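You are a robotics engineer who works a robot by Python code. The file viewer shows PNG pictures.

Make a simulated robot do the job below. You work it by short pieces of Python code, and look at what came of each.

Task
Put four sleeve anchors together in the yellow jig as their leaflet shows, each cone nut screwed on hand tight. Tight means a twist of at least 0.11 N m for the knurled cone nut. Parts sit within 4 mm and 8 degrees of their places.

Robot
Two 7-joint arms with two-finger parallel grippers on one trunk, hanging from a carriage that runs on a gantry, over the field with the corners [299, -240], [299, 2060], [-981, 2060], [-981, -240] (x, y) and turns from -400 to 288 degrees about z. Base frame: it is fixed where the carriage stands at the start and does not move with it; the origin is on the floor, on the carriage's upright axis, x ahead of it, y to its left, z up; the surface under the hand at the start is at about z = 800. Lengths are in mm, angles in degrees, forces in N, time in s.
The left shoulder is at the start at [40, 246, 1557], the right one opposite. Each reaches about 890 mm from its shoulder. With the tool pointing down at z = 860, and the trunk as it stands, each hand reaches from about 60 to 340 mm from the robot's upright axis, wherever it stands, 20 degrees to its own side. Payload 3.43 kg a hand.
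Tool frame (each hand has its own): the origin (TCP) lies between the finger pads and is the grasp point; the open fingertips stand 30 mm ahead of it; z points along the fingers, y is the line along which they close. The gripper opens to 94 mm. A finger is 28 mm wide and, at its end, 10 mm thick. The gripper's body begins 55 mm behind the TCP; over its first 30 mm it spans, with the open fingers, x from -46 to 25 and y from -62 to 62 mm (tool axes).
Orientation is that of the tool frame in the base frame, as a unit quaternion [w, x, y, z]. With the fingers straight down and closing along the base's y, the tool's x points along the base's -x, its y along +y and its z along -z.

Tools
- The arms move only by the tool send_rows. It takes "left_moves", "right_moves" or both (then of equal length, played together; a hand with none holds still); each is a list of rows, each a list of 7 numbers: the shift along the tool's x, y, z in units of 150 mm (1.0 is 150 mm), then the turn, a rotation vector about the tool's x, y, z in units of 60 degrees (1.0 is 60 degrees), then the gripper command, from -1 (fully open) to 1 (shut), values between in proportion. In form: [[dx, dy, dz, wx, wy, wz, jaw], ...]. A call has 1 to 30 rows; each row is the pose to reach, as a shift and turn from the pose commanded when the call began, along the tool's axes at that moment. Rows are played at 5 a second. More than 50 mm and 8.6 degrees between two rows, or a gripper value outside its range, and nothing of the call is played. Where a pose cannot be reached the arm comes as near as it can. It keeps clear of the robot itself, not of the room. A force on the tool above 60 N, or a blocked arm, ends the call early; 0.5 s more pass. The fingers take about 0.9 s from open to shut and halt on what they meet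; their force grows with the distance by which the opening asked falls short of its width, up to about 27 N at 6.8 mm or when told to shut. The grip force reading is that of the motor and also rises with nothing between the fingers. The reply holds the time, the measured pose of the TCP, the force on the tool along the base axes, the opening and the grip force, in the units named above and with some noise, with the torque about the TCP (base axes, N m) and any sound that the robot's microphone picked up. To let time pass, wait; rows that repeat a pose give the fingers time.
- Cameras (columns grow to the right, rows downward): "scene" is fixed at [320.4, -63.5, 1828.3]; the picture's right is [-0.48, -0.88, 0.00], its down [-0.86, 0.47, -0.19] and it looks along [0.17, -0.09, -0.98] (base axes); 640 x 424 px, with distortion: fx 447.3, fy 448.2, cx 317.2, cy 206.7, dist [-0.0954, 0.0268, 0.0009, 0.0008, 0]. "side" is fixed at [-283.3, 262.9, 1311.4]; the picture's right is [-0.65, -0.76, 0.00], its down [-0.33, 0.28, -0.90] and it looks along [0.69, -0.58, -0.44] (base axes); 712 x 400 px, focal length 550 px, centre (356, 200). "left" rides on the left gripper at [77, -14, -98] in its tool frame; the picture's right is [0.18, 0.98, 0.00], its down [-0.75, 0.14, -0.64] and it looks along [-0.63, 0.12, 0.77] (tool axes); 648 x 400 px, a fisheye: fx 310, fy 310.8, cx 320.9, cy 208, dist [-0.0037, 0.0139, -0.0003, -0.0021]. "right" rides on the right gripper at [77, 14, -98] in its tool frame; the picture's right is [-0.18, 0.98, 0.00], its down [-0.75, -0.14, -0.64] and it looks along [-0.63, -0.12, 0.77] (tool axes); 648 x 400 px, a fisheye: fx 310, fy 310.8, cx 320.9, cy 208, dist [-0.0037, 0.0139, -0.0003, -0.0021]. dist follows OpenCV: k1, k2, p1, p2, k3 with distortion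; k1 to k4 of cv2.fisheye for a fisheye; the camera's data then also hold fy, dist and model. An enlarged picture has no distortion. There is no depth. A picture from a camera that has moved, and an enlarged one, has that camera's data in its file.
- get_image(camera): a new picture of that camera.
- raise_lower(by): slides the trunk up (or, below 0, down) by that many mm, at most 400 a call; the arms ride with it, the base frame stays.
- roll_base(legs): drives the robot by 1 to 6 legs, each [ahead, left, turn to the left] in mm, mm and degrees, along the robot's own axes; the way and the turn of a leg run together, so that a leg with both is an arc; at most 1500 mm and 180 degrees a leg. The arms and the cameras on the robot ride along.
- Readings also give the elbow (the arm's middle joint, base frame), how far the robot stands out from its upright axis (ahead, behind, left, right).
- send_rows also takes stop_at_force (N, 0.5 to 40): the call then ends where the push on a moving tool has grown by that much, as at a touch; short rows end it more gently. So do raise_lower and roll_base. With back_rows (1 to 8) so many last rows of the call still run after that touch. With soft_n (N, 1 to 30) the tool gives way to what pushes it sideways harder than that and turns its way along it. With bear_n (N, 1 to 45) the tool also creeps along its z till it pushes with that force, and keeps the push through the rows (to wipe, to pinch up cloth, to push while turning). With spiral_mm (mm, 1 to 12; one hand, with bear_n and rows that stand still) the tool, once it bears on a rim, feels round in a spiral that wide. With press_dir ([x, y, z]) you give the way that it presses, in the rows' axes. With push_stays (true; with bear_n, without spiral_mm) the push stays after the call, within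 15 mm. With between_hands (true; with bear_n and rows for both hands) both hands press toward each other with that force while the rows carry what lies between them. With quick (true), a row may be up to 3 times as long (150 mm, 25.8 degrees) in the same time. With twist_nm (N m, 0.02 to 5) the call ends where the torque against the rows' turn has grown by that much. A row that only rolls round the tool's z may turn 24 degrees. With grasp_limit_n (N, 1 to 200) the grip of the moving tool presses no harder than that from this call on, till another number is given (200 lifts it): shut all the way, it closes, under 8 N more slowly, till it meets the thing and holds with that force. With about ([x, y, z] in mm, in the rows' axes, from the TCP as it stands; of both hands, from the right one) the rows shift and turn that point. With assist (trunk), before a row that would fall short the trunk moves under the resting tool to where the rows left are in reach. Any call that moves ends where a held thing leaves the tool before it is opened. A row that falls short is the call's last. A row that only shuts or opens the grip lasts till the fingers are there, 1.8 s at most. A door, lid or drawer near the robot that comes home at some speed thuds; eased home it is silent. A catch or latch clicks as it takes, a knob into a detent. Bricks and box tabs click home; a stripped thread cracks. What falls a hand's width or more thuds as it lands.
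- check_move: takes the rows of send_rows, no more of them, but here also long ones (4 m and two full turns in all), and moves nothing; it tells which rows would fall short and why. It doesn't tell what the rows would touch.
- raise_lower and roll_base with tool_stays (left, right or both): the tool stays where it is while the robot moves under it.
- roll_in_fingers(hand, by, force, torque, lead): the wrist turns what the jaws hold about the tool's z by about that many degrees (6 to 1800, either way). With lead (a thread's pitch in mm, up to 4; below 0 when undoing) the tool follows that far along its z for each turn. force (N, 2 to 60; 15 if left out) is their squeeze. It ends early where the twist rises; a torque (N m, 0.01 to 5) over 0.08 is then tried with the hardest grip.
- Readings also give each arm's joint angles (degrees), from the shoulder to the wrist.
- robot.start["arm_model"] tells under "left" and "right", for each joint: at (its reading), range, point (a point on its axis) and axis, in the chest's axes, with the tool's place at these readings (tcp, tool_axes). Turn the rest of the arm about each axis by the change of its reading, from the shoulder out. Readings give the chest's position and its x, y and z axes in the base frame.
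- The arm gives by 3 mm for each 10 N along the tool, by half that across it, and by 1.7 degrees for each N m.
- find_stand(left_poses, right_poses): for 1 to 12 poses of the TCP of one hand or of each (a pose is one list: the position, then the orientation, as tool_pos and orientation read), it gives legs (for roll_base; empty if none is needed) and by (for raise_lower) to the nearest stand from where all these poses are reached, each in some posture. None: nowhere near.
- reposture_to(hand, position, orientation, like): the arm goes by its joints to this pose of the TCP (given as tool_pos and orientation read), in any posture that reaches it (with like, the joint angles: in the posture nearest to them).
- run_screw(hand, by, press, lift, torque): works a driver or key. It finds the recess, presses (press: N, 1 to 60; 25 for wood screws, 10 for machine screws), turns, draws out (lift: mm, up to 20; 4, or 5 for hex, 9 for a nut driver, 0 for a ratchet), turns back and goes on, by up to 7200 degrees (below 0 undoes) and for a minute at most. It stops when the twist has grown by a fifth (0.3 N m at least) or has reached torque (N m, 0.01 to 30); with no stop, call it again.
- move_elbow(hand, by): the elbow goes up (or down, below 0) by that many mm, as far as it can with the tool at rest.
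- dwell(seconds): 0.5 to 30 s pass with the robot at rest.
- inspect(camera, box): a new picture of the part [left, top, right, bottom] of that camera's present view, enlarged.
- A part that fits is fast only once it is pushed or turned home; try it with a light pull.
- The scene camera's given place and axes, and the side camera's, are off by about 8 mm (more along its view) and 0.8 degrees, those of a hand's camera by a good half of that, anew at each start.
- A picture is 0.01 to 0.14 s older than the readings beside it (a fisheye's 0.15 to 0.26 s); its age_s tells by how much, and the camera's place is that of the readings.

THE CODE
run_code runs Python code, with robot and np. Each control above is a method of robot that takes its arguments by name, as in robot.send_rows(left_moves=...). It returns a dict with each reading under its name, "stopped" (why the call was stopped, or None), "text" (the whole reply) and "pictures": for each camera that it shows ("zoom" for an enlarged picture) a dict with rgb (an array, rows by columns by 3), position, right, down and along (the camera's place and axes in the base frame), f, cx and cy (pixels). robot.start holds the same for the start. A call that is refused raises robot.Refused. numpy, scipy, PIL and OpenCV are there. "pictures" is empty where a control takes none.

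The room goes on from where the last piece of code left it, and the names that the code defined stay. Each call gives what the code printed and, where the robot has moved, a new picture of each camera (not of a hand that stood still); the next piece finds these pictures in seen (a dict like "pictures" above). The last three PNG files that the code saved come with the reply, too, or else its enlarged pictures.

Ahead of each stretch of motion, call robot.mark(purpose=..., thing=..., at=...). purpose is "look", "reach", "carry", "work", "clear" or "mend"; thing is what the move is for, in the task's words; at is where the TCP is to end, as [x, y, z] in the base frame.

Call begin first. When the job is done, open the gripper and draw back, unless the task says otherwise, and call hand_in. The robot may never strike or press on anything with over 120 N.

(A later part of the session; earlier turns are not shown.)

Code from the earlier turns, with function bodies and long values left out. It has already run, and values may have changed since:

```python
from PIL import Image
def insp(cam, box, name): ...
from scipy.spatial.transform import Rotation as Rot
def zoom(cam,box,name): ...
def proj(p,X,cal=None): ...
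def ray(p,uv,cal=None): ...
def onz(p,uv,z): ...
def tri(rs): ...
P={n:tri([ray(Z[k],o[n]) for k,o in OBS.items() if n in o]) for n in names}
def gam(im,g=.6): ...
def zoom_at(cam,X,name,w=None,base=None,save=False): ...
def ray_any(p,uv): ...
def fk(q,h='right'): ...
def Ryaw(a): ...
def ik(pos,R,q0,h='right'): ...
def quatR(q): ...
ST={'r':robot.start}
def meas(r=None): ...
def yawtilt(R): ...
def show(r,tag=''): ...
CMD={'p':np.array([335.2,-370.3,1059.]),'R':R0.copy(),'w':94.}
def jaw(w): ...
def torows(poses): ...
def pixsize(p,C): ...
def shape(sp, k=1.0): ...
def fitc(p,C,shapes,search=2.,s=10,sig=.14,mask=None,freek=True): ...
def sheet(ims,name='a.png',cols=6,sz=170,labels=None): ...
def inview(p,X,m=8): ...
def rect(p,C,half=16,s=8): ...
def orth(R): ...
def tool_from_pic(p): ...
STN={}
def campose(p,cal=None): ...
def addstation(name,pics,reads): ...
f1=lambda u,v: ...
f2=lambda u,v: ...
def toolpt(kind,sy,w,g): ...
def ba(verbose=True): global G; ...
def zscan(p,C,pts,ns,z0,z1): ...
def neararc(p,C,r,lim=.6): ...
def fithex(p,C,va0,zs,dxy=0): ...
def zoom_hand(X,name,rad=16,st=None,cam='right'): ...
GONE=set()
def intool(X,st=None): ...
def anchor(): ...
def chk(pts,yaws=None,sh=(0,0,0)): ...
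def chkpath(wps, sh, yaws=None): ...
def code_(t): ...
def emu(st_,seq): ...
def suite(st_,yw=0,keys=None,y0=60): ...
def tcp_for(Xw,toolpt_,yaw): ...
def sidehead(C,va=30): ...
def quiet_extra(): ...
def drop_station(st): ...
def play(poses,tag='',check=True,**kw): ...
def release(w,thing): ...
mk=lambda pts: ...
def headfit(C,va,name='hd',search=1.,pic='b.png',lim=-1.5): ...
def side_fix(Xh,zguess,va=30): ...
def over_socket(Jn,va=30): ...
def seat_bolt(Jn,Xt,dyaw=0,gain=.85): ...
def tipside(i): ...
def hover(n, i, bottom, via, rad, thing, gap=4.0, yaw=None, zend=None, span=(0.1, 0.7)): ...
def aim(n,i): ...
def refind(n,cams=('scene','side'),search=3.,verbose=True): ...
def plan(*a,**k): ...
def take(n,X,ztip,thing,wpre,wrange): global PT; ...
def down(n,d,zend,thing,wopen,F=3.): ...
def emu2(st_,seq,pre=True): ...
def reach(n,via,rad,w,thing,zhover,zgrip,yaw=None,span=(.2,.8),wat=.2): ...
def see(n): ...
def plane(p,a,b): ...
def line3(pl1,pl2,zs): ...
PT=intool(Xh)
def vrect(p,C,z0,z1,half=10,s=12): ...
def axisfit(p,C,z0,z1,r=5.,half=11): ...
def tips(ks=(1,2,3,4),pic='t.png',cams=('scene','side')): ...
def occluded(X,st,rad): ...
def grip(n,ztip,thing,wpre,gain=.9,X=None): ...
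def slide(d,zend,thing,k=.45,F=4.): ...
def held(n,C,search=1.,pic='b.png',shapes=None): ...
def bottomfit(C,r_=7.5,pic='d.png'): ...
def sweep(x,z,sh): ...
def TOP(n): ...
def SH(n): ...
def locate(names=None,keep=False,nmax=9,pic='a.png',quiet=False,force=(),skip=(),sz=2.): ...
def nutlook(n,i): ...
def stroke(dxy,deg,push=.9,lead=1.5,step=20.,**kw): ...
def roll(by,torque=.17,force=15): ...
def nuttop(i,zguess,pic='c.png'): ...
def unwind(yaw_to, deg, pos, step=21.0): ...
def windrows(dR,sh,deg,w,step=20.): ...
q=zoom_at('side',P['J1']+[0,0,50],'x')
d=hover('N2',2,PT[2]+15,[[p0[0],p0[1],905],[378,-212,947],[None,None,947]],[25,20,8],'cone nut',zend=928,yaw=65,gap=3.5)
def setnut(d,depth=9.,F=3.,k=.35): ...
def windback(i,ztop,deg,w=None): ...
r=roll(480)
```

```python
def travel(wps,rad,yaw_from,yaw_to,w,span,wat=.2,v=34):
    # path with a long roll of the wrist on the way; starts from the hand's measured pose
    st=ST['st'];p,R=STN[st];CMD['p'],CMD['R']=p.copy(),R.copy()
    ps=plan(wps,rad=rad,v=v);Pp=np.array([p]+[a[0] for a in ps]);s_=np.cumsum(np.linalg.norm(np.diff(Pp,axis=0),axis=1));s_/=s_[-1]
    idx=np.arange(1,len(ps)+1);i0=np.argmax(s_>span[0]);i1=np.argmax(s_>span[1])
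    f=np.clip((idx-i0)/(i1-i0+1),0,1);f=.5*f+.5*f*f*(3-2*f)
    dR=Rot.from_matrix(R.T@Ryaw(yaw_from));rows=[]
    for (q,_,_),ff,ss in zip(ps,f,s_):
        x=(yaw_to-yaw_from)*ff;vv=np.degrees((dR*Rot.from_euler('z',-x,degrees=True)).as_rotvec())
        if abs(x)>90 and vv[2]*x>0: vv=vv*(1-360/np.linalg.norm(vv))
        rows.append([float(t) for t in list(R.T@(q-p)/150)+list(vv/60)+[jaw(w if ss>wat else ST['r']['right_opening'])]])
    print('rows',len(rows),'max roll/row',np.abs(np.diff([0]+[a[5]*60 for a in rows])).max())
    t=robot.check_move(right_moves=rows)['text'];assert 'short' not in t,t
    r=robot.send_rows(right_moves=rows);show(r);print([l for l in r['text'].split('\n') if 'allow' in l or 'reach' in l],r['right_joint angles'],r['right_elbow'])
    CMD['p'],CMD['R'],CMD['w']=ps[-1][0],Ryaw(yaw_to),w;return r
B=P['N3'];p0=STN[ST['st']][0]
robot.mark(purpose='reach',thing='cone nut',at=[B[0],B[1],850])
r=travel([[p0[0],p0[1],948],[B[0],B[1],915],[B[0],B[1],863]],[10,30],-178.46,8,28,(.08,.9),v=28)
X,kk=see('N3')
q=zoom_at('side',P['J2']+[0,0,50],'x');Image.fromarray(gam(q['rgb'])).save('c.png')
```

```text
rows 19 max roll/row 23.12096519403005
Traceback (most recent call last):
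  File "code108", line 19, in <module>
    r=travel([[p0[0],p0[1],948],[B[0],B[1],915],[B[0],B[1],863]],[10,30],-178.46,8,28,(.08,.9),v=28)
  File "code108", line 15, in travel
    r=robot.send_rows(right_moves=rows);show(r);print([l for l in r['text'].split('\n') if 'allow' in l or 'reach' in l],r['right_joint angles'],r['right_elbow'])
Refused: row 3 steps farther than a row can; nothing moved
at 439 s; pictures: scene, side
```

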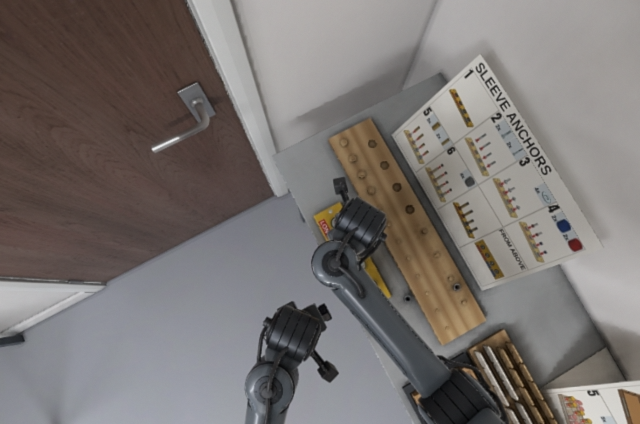

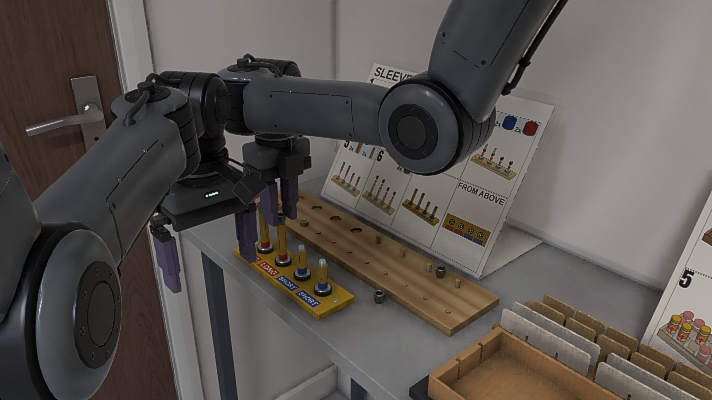

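```python
def travel(wps,rad,yaw_from,yaw_to,w,wat=.2,v=34):
    st=ST['st'];p,R=STN[st];CMD['p'],CMD['R']=p.copy(),R.copy()
    nrot=int(np.ceil(abs(yaw_to-yaw_from)/8.3))
    while True:
        ps=plan(wps,rad=rad,v=v,tail=(3,1.2,.3,.03))
        if len(ps)>=nrot+5: break
        v-=.5
    Pp=np.array([p]+[a[0] for a in ps]);s_=np.cumsum(np.linalg.norm(np.diff(Pp,axis=0),axis=1));s_/=s_[-1]
    f=np.clip(np.arange(1,len(ps)+1)/(len(ps)-5),0,1)
    dR=Rot.from_matrix(R.T@Ryaw(yaw_from));rows=[]
    for (q,_,_),ff,ss in zip(ps,f,s_):
        x=(yaw_to-yaw_from)*ff;vv=np.degrees((dR*Rot.from_euler('z',-x,degrees=True)).as_rotvec())
        if abs(x)>90 and vv[2]*x>0: vv=vv*(1-360/np.linalg.norm(vv))
        rows.append([float(t) for t in list(R.T@(q-p)/150)+list(vv/60)+[jaw(w if ss>wat else ST['r']['right_opening'])]])
    print('rows',len(rows),'max roll/row',np.abs(np.diff([0]+[a[5]*60 for a in rows])).max())
    t=robot.check_move(right_moves=rows)['text'];assert 'short' not in t,t
    r=robot.send_rows(right_moves=rows);show(r);print([l for l in r['text'].split('\n') if 'allow' in l or 'reach' in l],r['right_joint angles'],r['right_elbow'])
    CMD['p'],CMD['R'],CMD['w']=ps[-1][0],Ryaw(yaw_to),w;return r
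robot.mark(purpose='reach',thing='cone nut',at=[B[0],B[1],850])
r=travel([[p0[0],p0[1],948],[B[0],B[1],915],[B[0],B[1],863]],[10,30],-178.46,8,28.5,v=24)
X,kk=see('N3')
q=zoom_at('side',P['J2']+[0,0,50],'x');Image.fromarray(gam(q['rgb'])).save('c.png')
```

```text
rows 28 max roll/row 8.10693514747165
 t 444.4 pos [ 185.5 -336.3  863.3] yaw,tx,ty [7.68 0.11 0.12] F [0.3, -0.2, -0.1] T [0.0, 0.02, 0.0] open 28.2 0.0 stop None
["right joints allow a turn about the tool's z of: [170.0, -260.0]"] [-13.8, -7.9, 32.6, 100.7, -11.4, -85.0, -29.8] [-120.7, -151.5, 1115.9]
R77 true [ 187.23 -336.23  863.46] +- [0.38 0.35 0.48] [7.74 0.11 0.14] true-cmd [-0.35  0.81  0.46] | resid N4 0.07 K2 0.11
N3 seen [ 188.   -336.93  828.75] k 0.983 vs map [0.42 0.11] in tool [-0.74 -0.87 34.72]
at 444 s; pictures: scene, right, side, a.png, b.png, c.png
```

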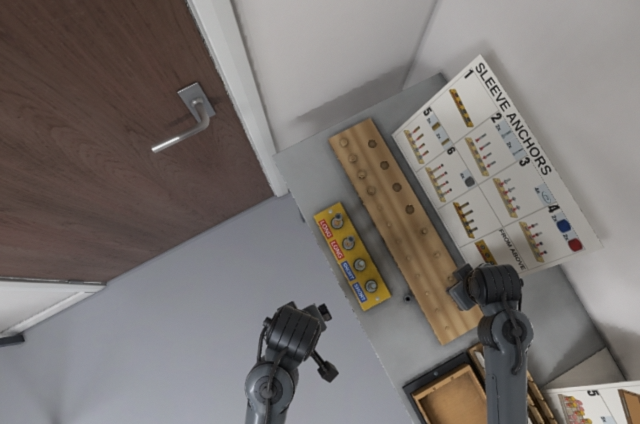

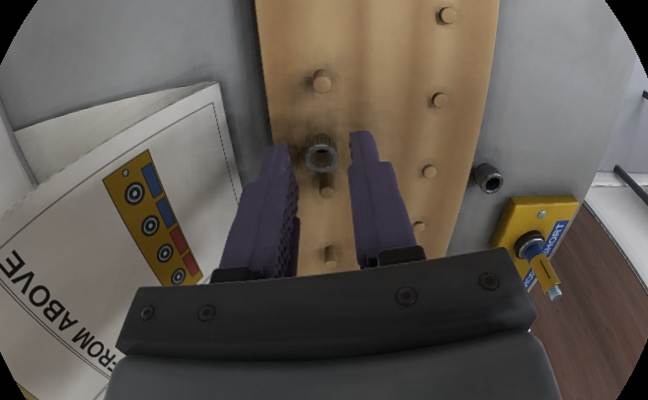

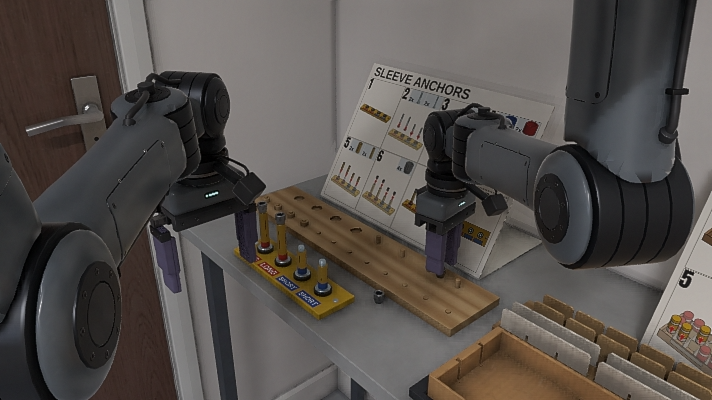

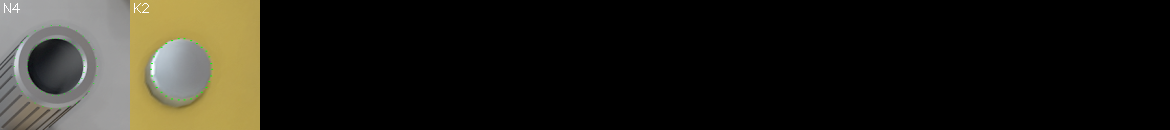

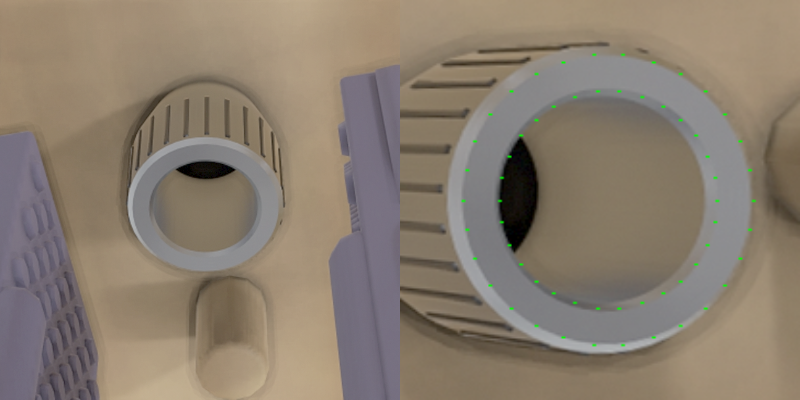

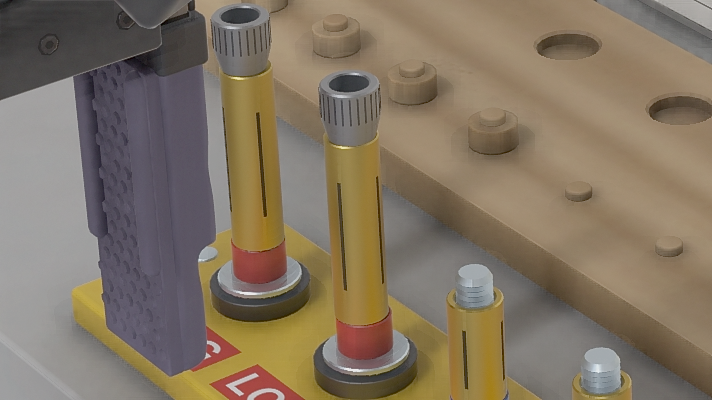

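View b.png

```text
The path b.png is not an absolute path, it should start with `/`. Maybe you meant /b.png?
```

```python
import inspect as _i
import os;print(os.getcwd())
p_,R_=STN[ST['st']]; X=X-R_@np.array([-.1,-.25,0]); print(X)
p0=take('N3',X,819.7,'cone nut',21,(13.5,16.5))
print(p0,PT)
```

```text
/workdir/runs/start0
[ 187.87 -336.69  828.75]
 t 446.2 pos [ 187.2 -336.9  851. ] yaw,tx,ty [7.68 0.11 0.12] F [0.0, 0.1, 1.1] T [-0.03, -0.02, -0.01] open 14.4 26.8 stop None
   !! ['stops so far: 1']
R78 true [ 188.06 -336.59  849.6 ] +- [0.39 0.38 0.47] [7.75 0.14 0.15] true-cmd [-0.1   0.86  0.36] | resid N4 0.07 K2 0.17
held [ 188.13 -336.84  828.75] 0.9904120521050916 [-0.08 -0.32 20.85]
[ 188.06 -336.59  849.6 ] [-0.08 -0.32 20.85]
at 446 s; pictures: scene, right, side, b0.png
```

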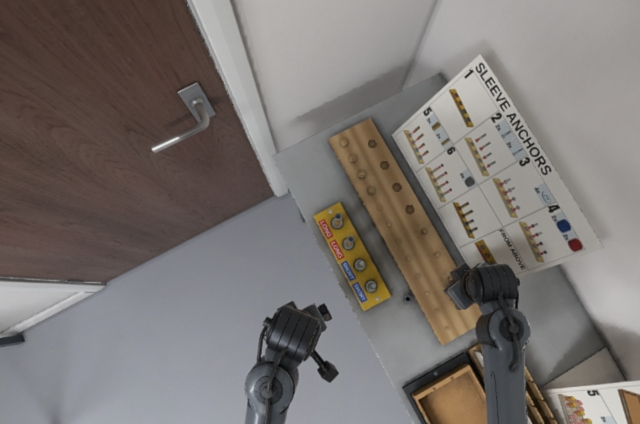

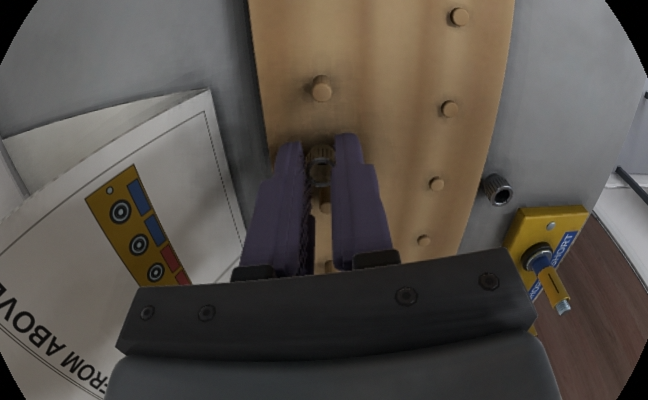

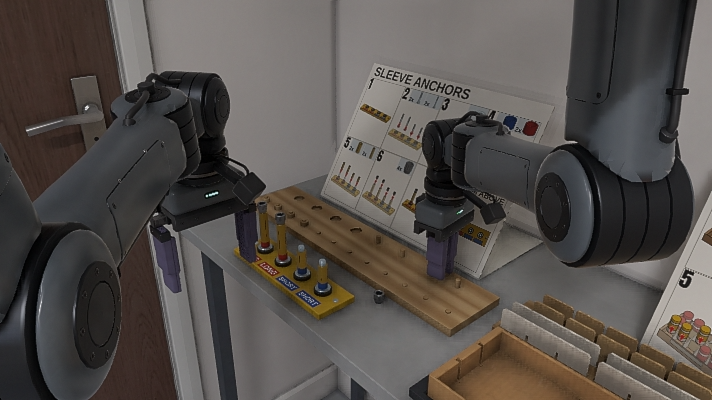

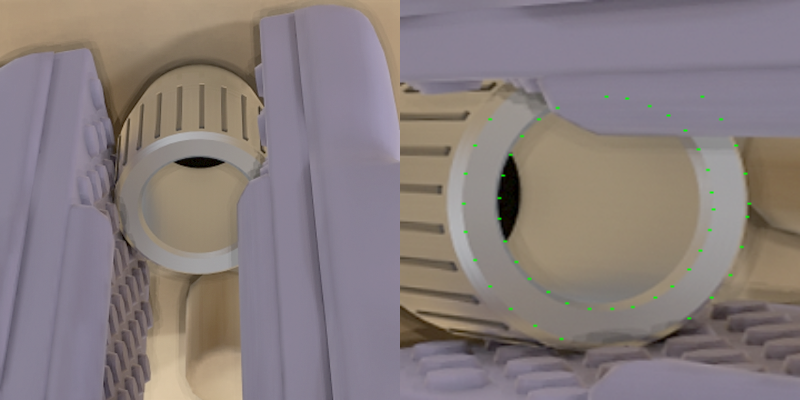

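```python
T=P['T3'];T_=tcp_for(T,PT,60)
robot.mark(purpose='carry',thing='cone nut',at=[T_[0],T_[1],902])
r=play(plan([[p0[0],p0[1],890],[235,-325,921]],yaw=25,rad=[22],span=(.3,1.)))
pa=meas(r)[0]
r=robot.roll_base(legs=[[0,80,0]]);show(r);print(r['text'])
pb=meas(r)[0];print(pb-pa, yawtilt(meas(r)[1]))
```

```text
t 448.5 pos [ 233.1 -325.1  920.9] yaw,tx,ty [24.96 -0.02  0.11] F [-0.4, 0.3, -0.3] T [0.01, -0.01, 0.05] open 14.4 27.4 stop None
   !! ['stops so far: 1']
 t 449.9 pos [ 233.1 -245.2  920.8] yaw,tx,ty [24.96  0.09  0.14] F [0.3, 0.2, 0.1] T [-0.01, -0.01, -0.01] open 14.4 26.6 stop None
time: 449.9
left_tool_pos: [283.1, 80.8, 946.9]
left_orientation: [0.0, 0.0, 1.0, 0.0]
left_ft_force: [-0.1, -0.1, 1.2]
left_wrist_torque: [-0.03, -0.05, -0.02]
left_opening: 93.9
left_gripper_force: 0.1
left_joint angles: [8.7, -8.8, -37.4, 84.4, -13.2, -96.9, 51.3]
left_elbow: [10.6, 317.6, 1126.9]
right_tool_pos: [233.1, -245.2, 920.8]
right_orientation: [-0.001, -0.216, 0.976, 0.001]
right_ft_force: [0.3, 0.2, 0.1]
right_wrist_torque: [-0.01, -0.01, -0.01]
right_opening: 14.4
right_gripper_force: 26.6
right_joint angles: [-8.1, -6.6, 30.6, 105.0, -18.2, -95.1, -38.1]
right_elbow: [-84.6, -79.8, 1110.9]
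trunk travel left (down, up): [-604.0, 177.0]
robot x, y, heading: [-101.3, 142.2, 0.2]
stands out: [441.0, 94.0, 312.0, 442.0]
chest position: [-103.9, 142.5, 1450.3]
chest axes: [[1.0, 0.0001, 0.0], [-0.0001, 1.0, 0.0002], [0.0, -0.0002, 1.0]]
stops so far: 1
[ 0.  79.9 -0.1] (np.float64(24.958039633345056), np.float64(0.08715662828976034), np.float64(0.13669797859642))
at 450 s; pictures: scene, right, left, side
```

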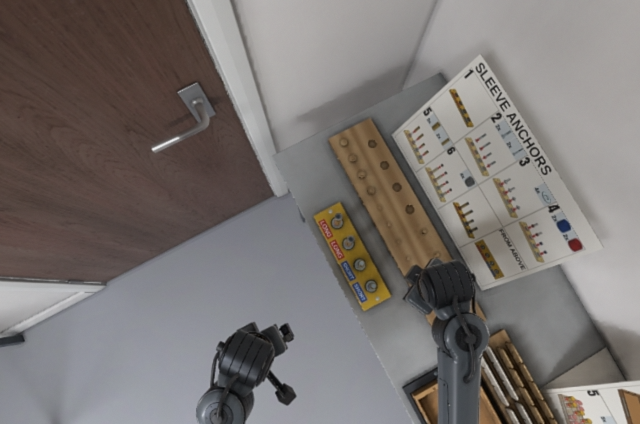

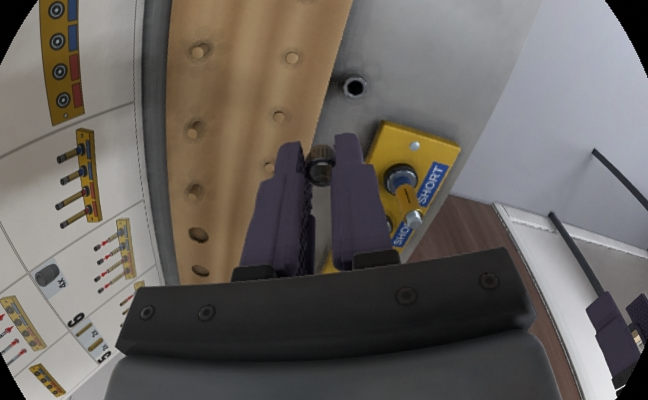

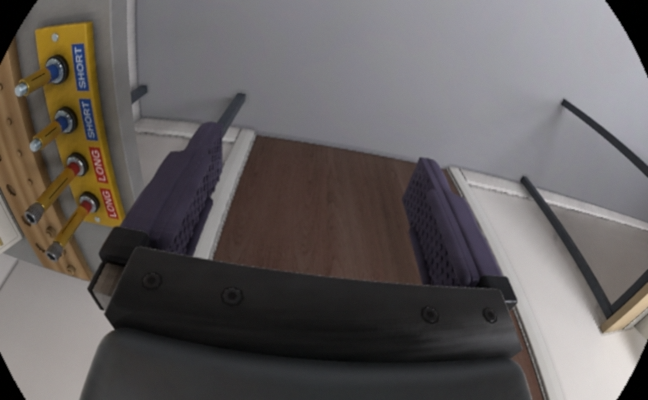

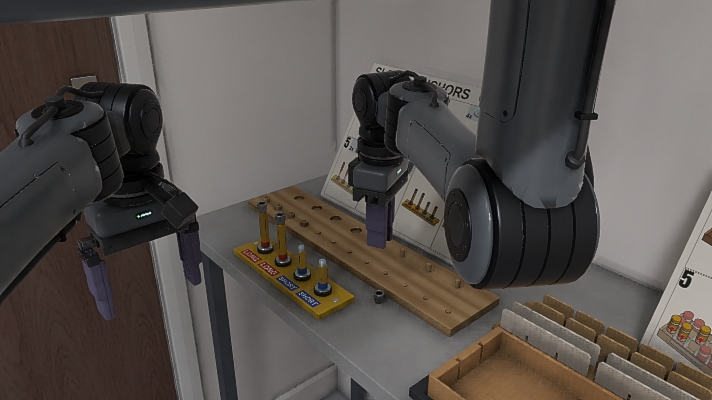

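```python
CMD['p']=CMD['p']+np.array([0,79.9,0])
st=locate(pic='a.png');anchor();print(CMD['p'])
d=hover('N3',3,PT[2]+15,[[None,None,921]],[12],'cone nut',zend=902,yaw=60,gap=3.5,span=(0.02,.7));print(d)
```

```text
R79 true [ 234.69 -247.05  920.83] +- [0.18 0.14 0.28] [25.    0.09  0.1 ] true-cmd [-0.31 -1.95 -0.17] | resid T4 0.08 N4 0.08 p4 0.04 K2 0.23
[ 234.69 -247.05  920.83]
 t 452.9 pos [ 332.  -168.3  907.3] yaw,tx,ty [60.    0.26  0.02] F [0.8, 0.4, 0.1] T [-0.01, 0.01, 0.01] open 14.4 27.1 stop None
   !! ['stops so far: 1']
R80 true [ 332.32 -168.62  906.73] +- [0.13 0.11 0.16] [59.99  0.27  0.08] true-cmd [-0.29  1.7  -0.76] | resid T4 0.08 J1 0.07 K2 0.11 p3 0.06 p2 0.04 p1 0.08 K1 0.02
held top [ 332.61 -168.57  885.88] k 0.994 in tool [-0.11 -0.3  20.85] was [-0.08 -0.32 20.85] to tip [  0.32  -1.83 -17.74]
[  0.32  -1.83 -17.74]
at 453 s; pictures: scene, right, side, a.png, b.png, c.png
```

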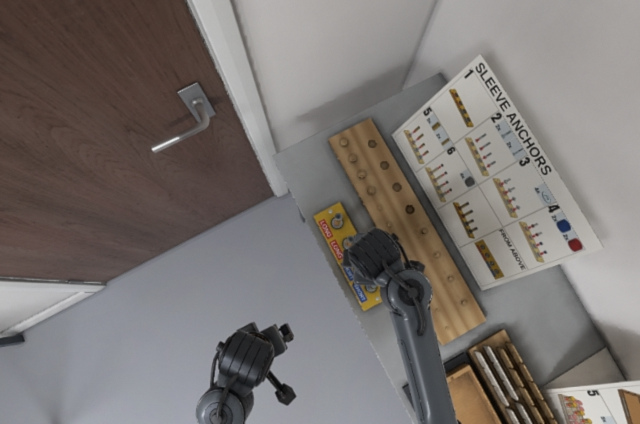

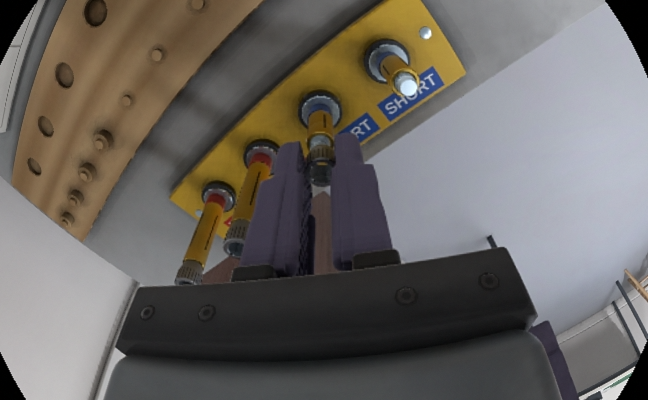

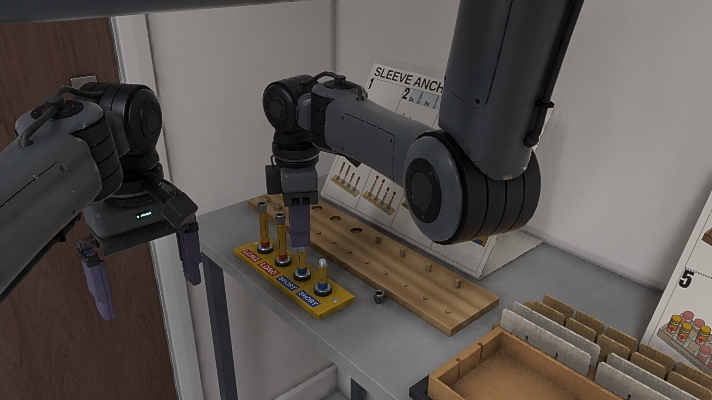

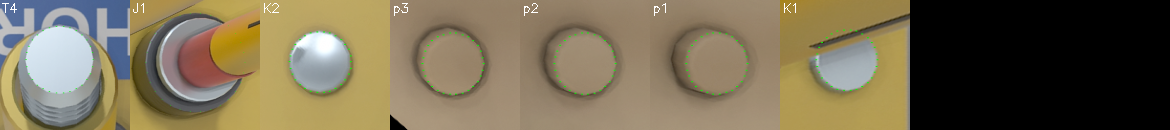

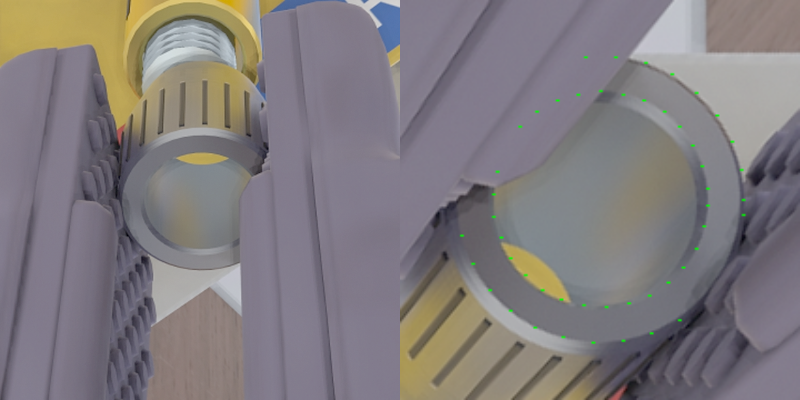

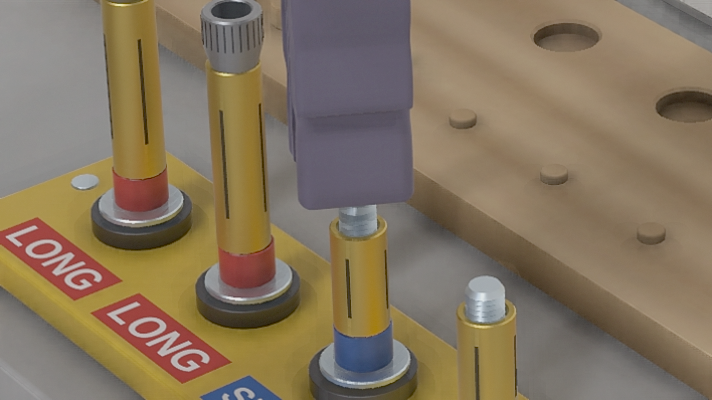

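```python
r=setnut(d,7.5,k=0.); X=nutlook('N3',3)
```

```text
t 454.9 pos [ 332.1 -170.1  903.4] yaw,tx,ty [60.    0.26  0.02] F [0.4, -0.5, 0.8] T [0.01, 0.02, 0.02] open 14.4 27.2 stop stopped in row 7 (right hand): the force on the tool changed by as much as was asked; the commanded pose now lies on the row's line, as far along as the tool got
   !! ['stops so far: 1', "stopped in row 7 (right hand): the force on the tool changed by as much as was asked; the commanded pose now lies on the row's line, as far along as the tool got"]
R81 true [ 332.78 -170.43  902.24] +- [0.12 0.11 0.15] [59.98  0.24  0.12] true-cmd [ 0.68 -0.33 -1.16] | resid T4 0.11 J1 0.07 K2 0.07 p3 0.07 p2 0.05 p1 0.14 K1 0.06
nut top [ 333.03 -170.42  881.39] k 0.998 in tool [-0.08 -0.3  20.85] bottom below tip 1.75 off axis [ 0.1  -0.01]
at 455 s; pictures: scene, right, side, b.png, c.png
```

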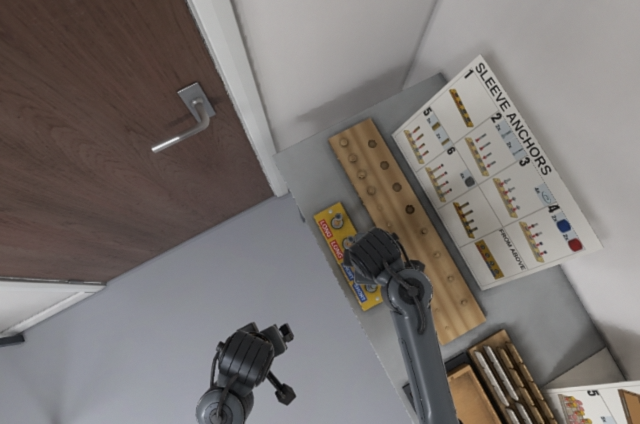

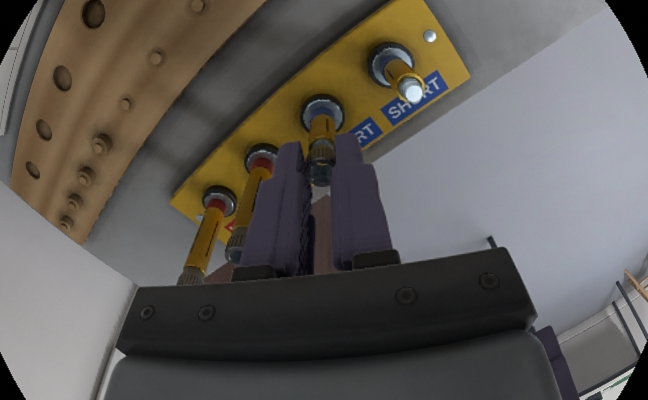

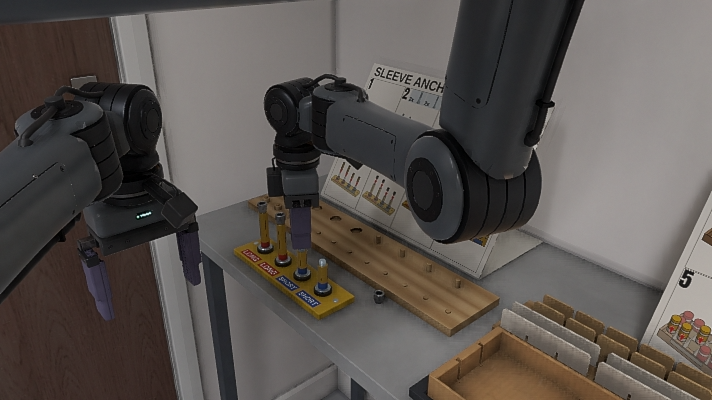

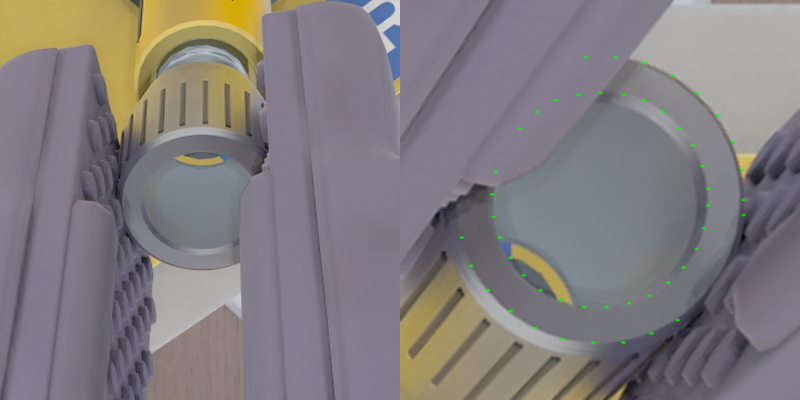

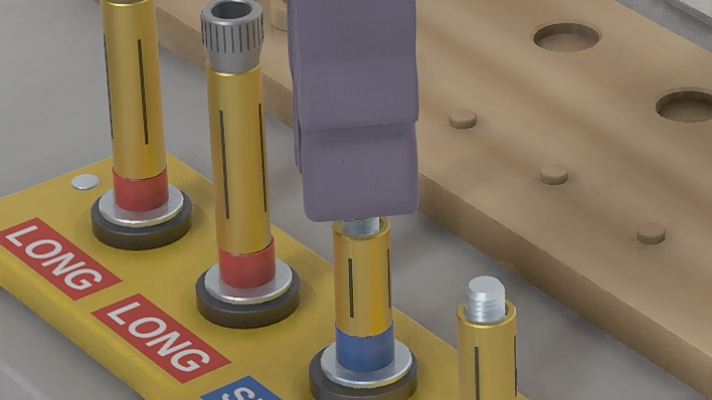

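```python
robot.mark(purpose='work',thing='cone nut',at=[P['T3'][0],P['T3'][1],897.]); GONE.add('T3')
r=roll(1800); Xa=nuttop(3,876.3)
```

```text
t 522.5 pos [ 332.4 -170.8  898.1] yaw,tx,ty [129.18   0.42  -0.45] F [-0.3, 0.6, 0.7] T [0.01, -0.01, -0.05] open 24.5 0.0 stop None
['stops so far: 1', 'fingers rolled: 1370.0', 'strokes: 8'] [13.6, -5.2, 5.8, 76.7, 83.8, -84.0, 142.5]
R82 true [ 332.43 -170.63  898.52] +- [0.13 0.11 0.11] [129.24   0.36  -0.47] true-cmd [0.03 0.17 0.42] | resid J1 0.04 N4 0.06 K2 0.16 p4 0.10 K1 0.04
nut top (hand cam, on axis) [ 332.89 -170.43  877.02] k 0.986 in tool [ 0.13 -0.26 21.5 ]
at 523 s; pictures: scene, right, side, a.png, c.png, b.png
```

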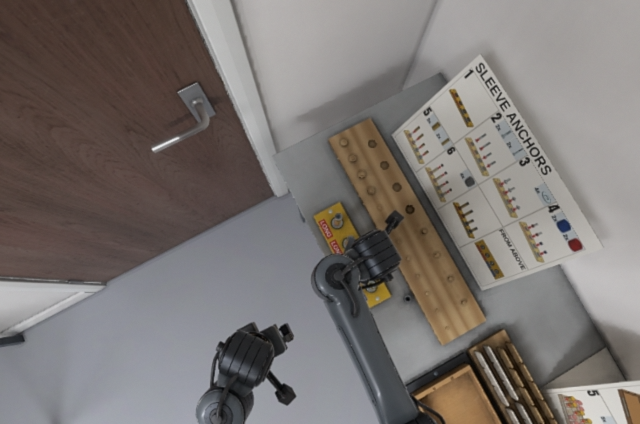

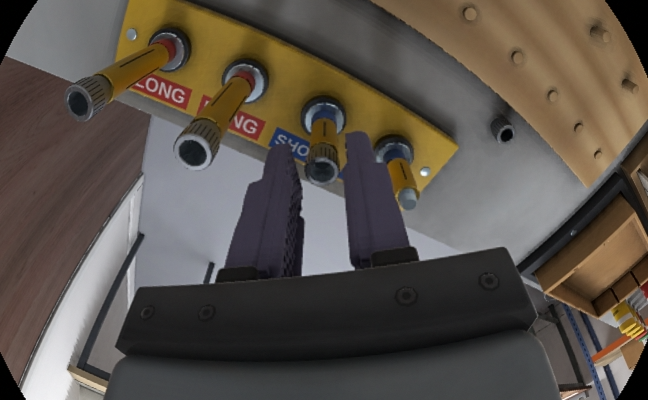

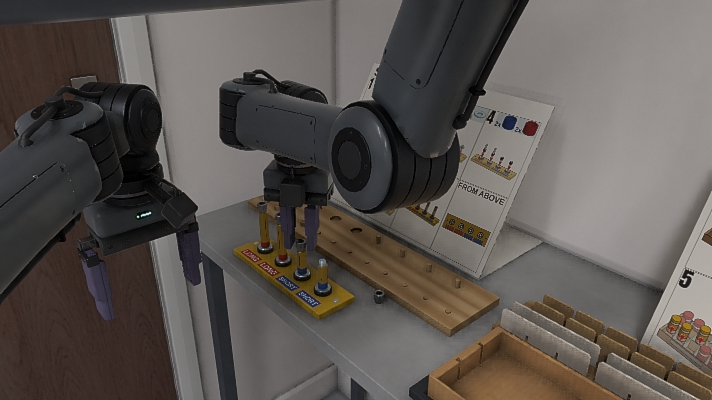

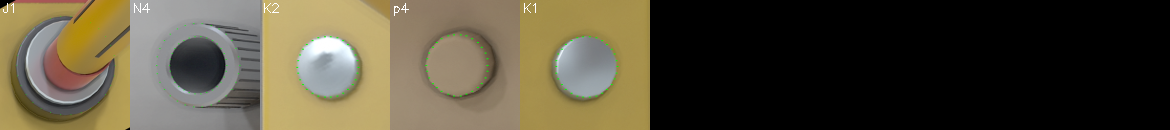

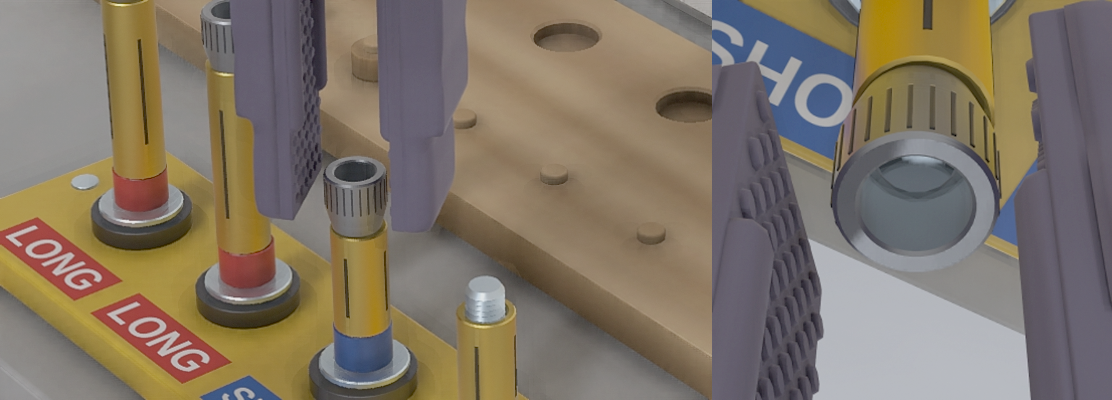

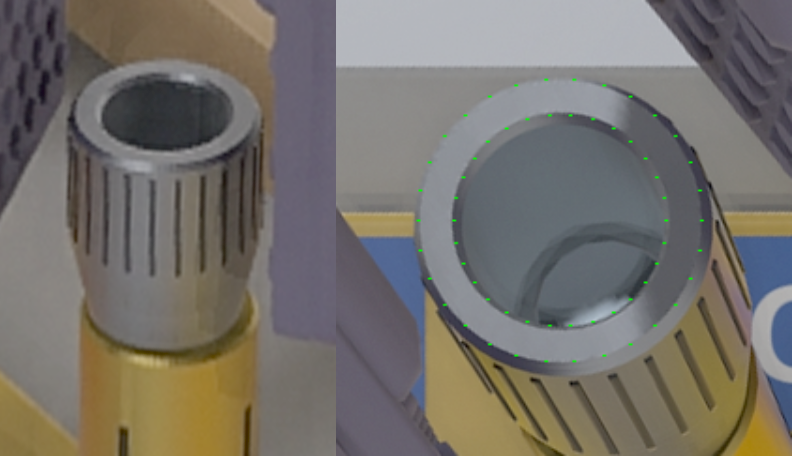

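```python
print(ST['r']['text'])
robot.mark(purpose='work',thing='cone nut',at=[P['T3'][0],P['T3'][1],897.])
r=windback(3,877.0,240,w=27)
Xa=nuttop(3,876.8)
```

```text
time: 522.5
left_tool_pos: [283.2, 80.9, 946.9]
left_orientation: [0.0, 0.0, 1.0, 0.0]
left_ft_force: [0.1, 0.7, 0.7]
left_mean force: [0.15, 0.21, -0.09]
left_wrist_torque: [0.0, -0.02, -0.01]
left_opening: 93.9
left_gripper_force: 0.1
left_joint angles: [8.7, -8.8, -37.4, 84.5, -13.2, -96.9, 51.3]
left_elbow: [13.5, 316.4, 1127.9]
right_tool_pos: [332.4, -170.8, 898.1]
right_orientation: [-0.005, 0.903, -0.429, 0.002]
right_ft_force: [-0.3, 0.6, 0.7]
right_mean force: [-0.08, -0.06, 0.05]
right_wrist_torque: [0.01, -0.01, -0.05]
right_opening: 24.5
right_gripper_force: 0.0
right_joint angles: [13.6, -5.2, 5.8, 76.7, 83.8, -84.0, 142.5]
right_elbow: [47.2, -79.9, 1130.7]
trunk travel left (down, up): [-604.0, 177.0]
robot x, y, heading: [-101.3, 142.6, 0.2]
stands out: [493.0, 94.0, 312.0, 409.0]
chest position: [-103.9, 142.7, 1450.1]
chest axes: [[1.0, 0.0001, 0.0], [-0.0001, 1.0, 0.0], [0.0, 0.0, 1.0]]
stops so far: 1
fingers rolled: 1370.0
strokes: 8
 t 525.7 pos [ 331.9 -170.7  897.8] yaw,tx,ty [ 9.52 -0.11 -0.01] F [0.2, 0.4, 0.1] T [-0.01, 0.05, 0.0] open 27.5 0.1 stop None
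["right joints allow a turn about the tool's z of: [270.0, -230.0]"] [3.0, 0.5, 15.7, 87.7, -31.3, -90.8, 6.1] [-16.1, -116.8, 1115.5]
R83 true [ 331.3  -170.38  897.56] +- [0.24 0.23 0.25] [ 9.35 -0.09  0.05] true-cmd [-1.63  0.03  0.06] | resid T4 2.79 p3 0.13 p4 2.83 p2 1.25 p1 2.25 K1 0.06
nut top (hand cam, on axis) [ 332.93 -170.46  874.68] k 0.984 in tool [-1.61 -0.32 22.87]
at 526 s; pictures: scene, right, side, a.png, c.png, b.png
```

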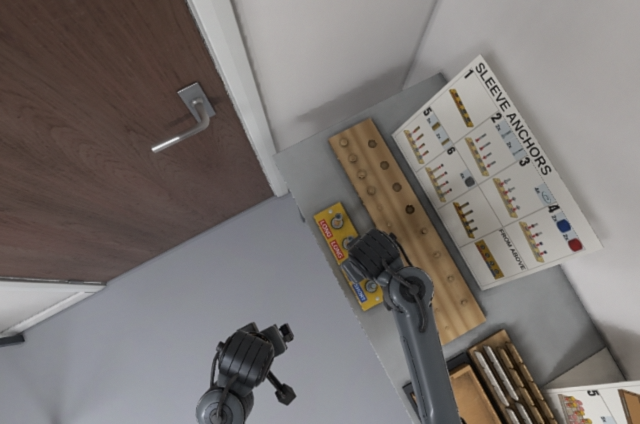

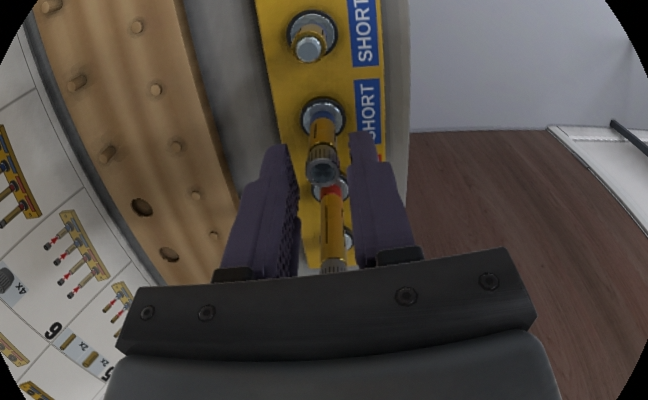

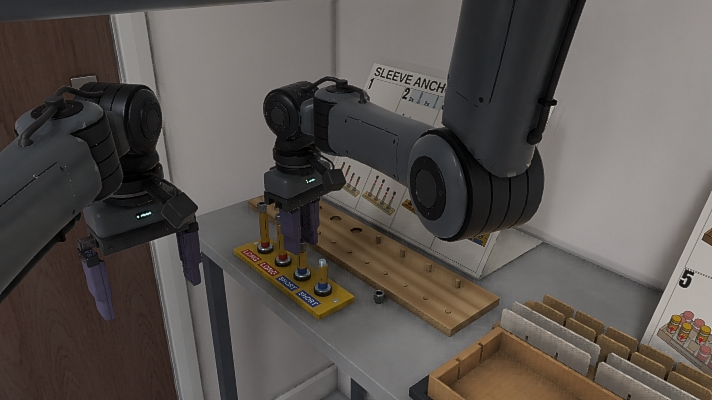

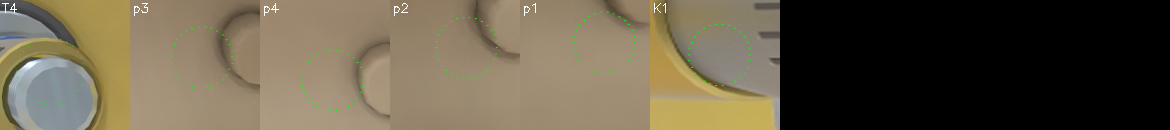

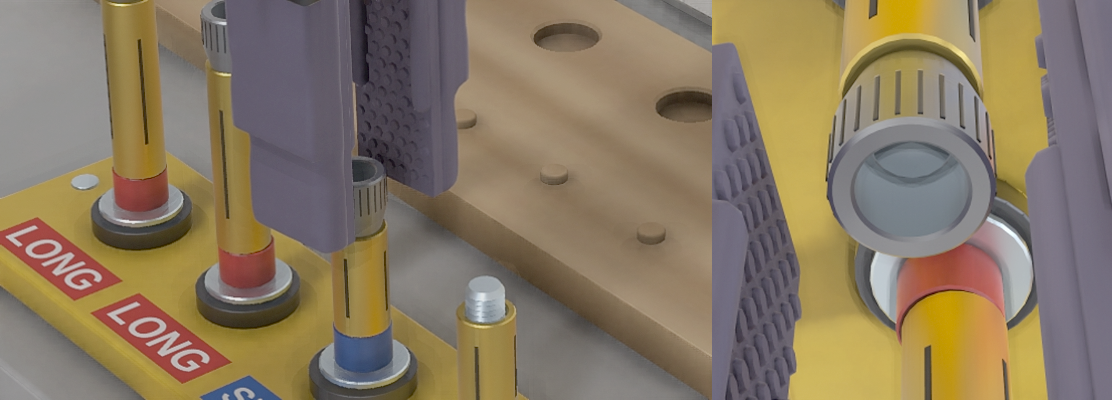

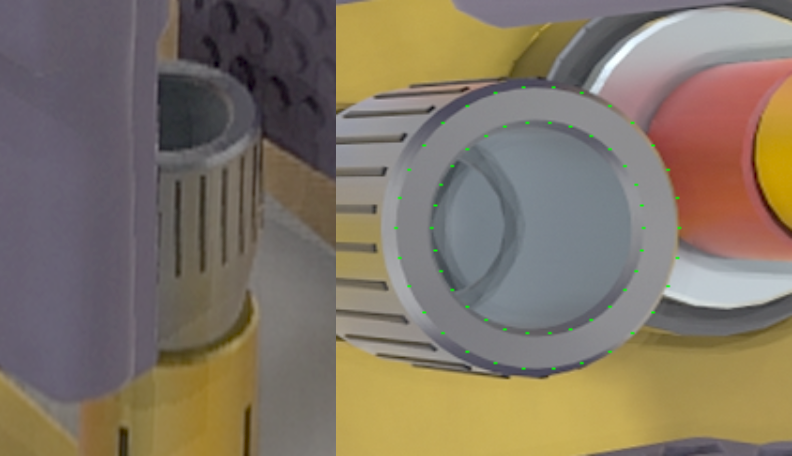

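```python
r=roll(480); Xa=nuttop(3,876.3)
```

```text
t 551.3 pos [ 333.9 -170.3  896.5] yaw,tx,ty [-39.99  -0.08  -0.22] F [0.2, 0.1, 0.3] T [0.0, 0.0, -0.02] open 25.2 0.1 stop the twist at the wrist rose to the torque asked for
['stops so far: 1', 'fingers rolled: 218.0', 'strokes: 3', 'stopped: the twist at the wrist rose to the torque asked for'] [1.5, 0.3, 9.8, 89.2, -1.7, -90.6, 32.0]
R84 true [ 333.27 -170.11  896.38] +- [0.11 0.1  0.11] [-40.09  -0.07  -0.12] true-cmd [-0.63  0.19 -0.12] | resid T4 0.09 J1 0.05 N4 0.05 K2 0.05 p4 0.08 p1 0.11 K1 0.05
nut top (hand cam, on axis) [ 333.15 -170.23  876.43] k 0.99 in tool [ 0.06 -0.17 19.95]
at 551 s; pictures: scene, right, side, a.png, c.png, b.png
```

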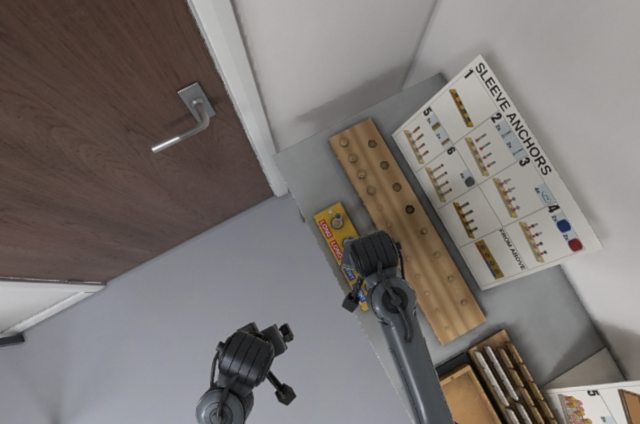

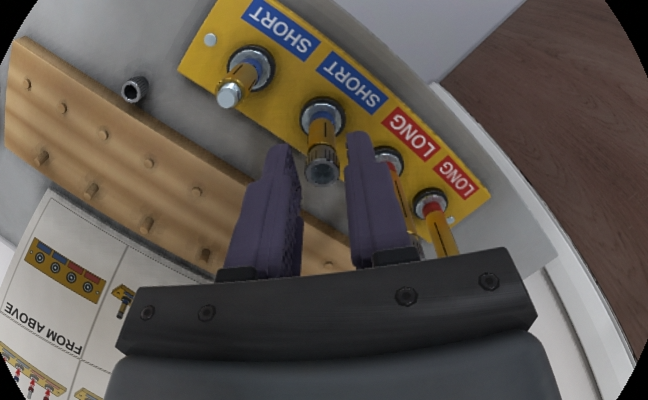

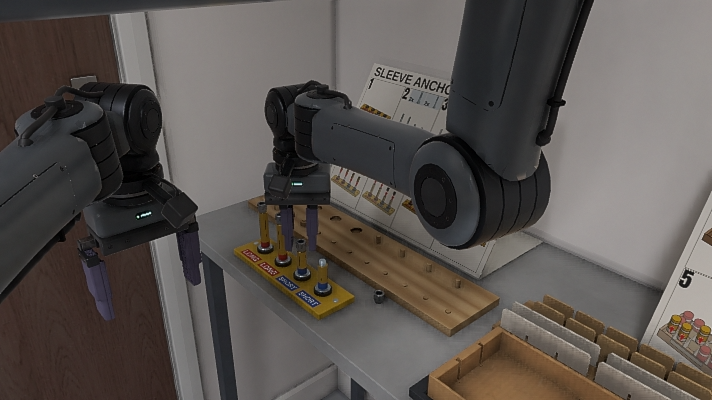

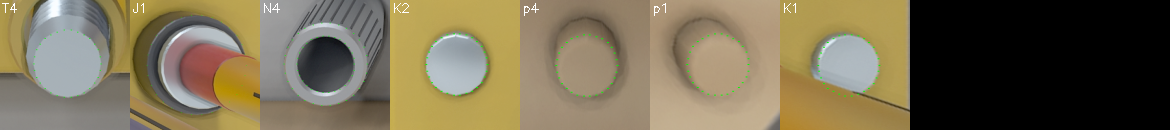

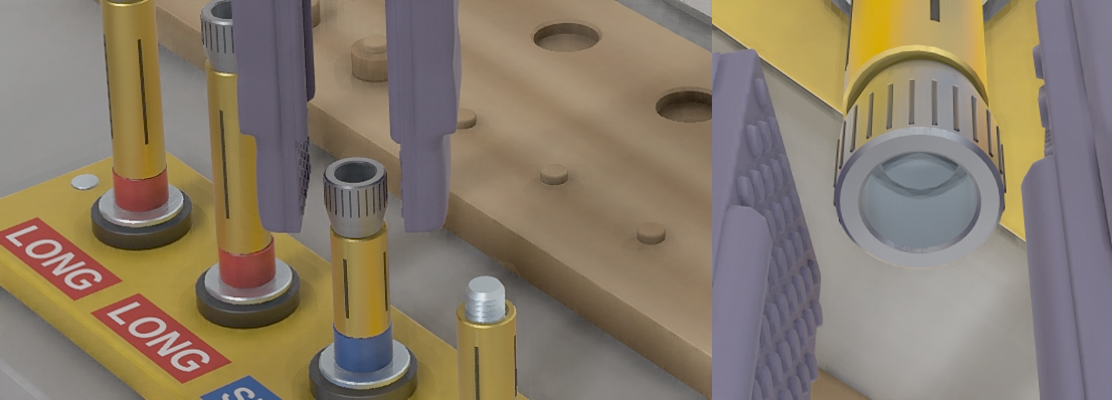

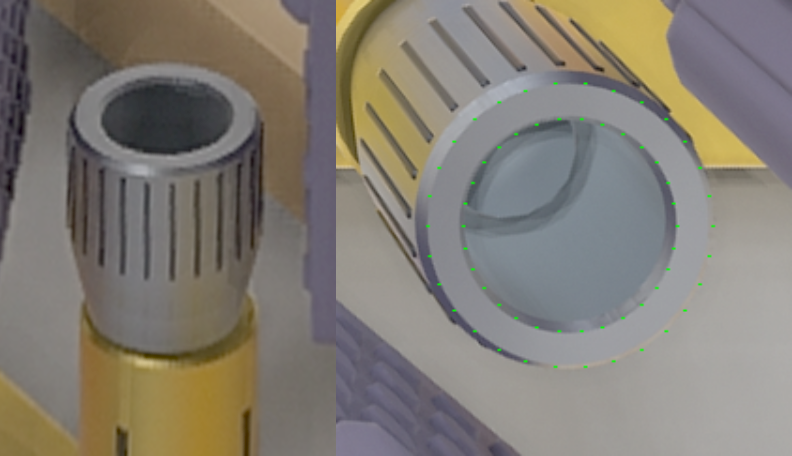

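```python
q=zoom_at('side',P['N4']-[0,0,7],'x');Image.fromarray(gam(q['rgb'])).save('c.png')
print(P['N4'],[ (k,np.round(v,1)) for k,v in P.items() if k[0] in 'pK'])
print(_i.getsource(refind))
refind('N4',cams=('side',))
```

```text
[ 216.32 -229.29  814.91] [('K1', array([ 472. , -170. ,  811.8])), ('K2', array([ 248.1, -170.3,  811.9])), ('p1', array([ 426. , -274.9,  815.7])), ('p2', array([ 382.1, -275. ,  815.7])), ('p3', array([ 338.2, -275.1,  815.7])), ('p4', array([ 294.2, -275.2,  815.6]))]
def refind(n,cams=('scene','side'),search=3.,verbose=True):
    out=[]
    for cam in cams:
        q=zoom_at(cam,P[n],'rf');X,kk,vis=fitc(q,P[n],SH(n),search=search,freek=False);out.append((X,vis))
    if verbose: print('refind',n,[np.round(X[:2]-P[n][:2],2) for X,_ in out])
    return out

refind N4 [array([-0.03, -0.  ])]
at 551 s; pictures: c.png
```

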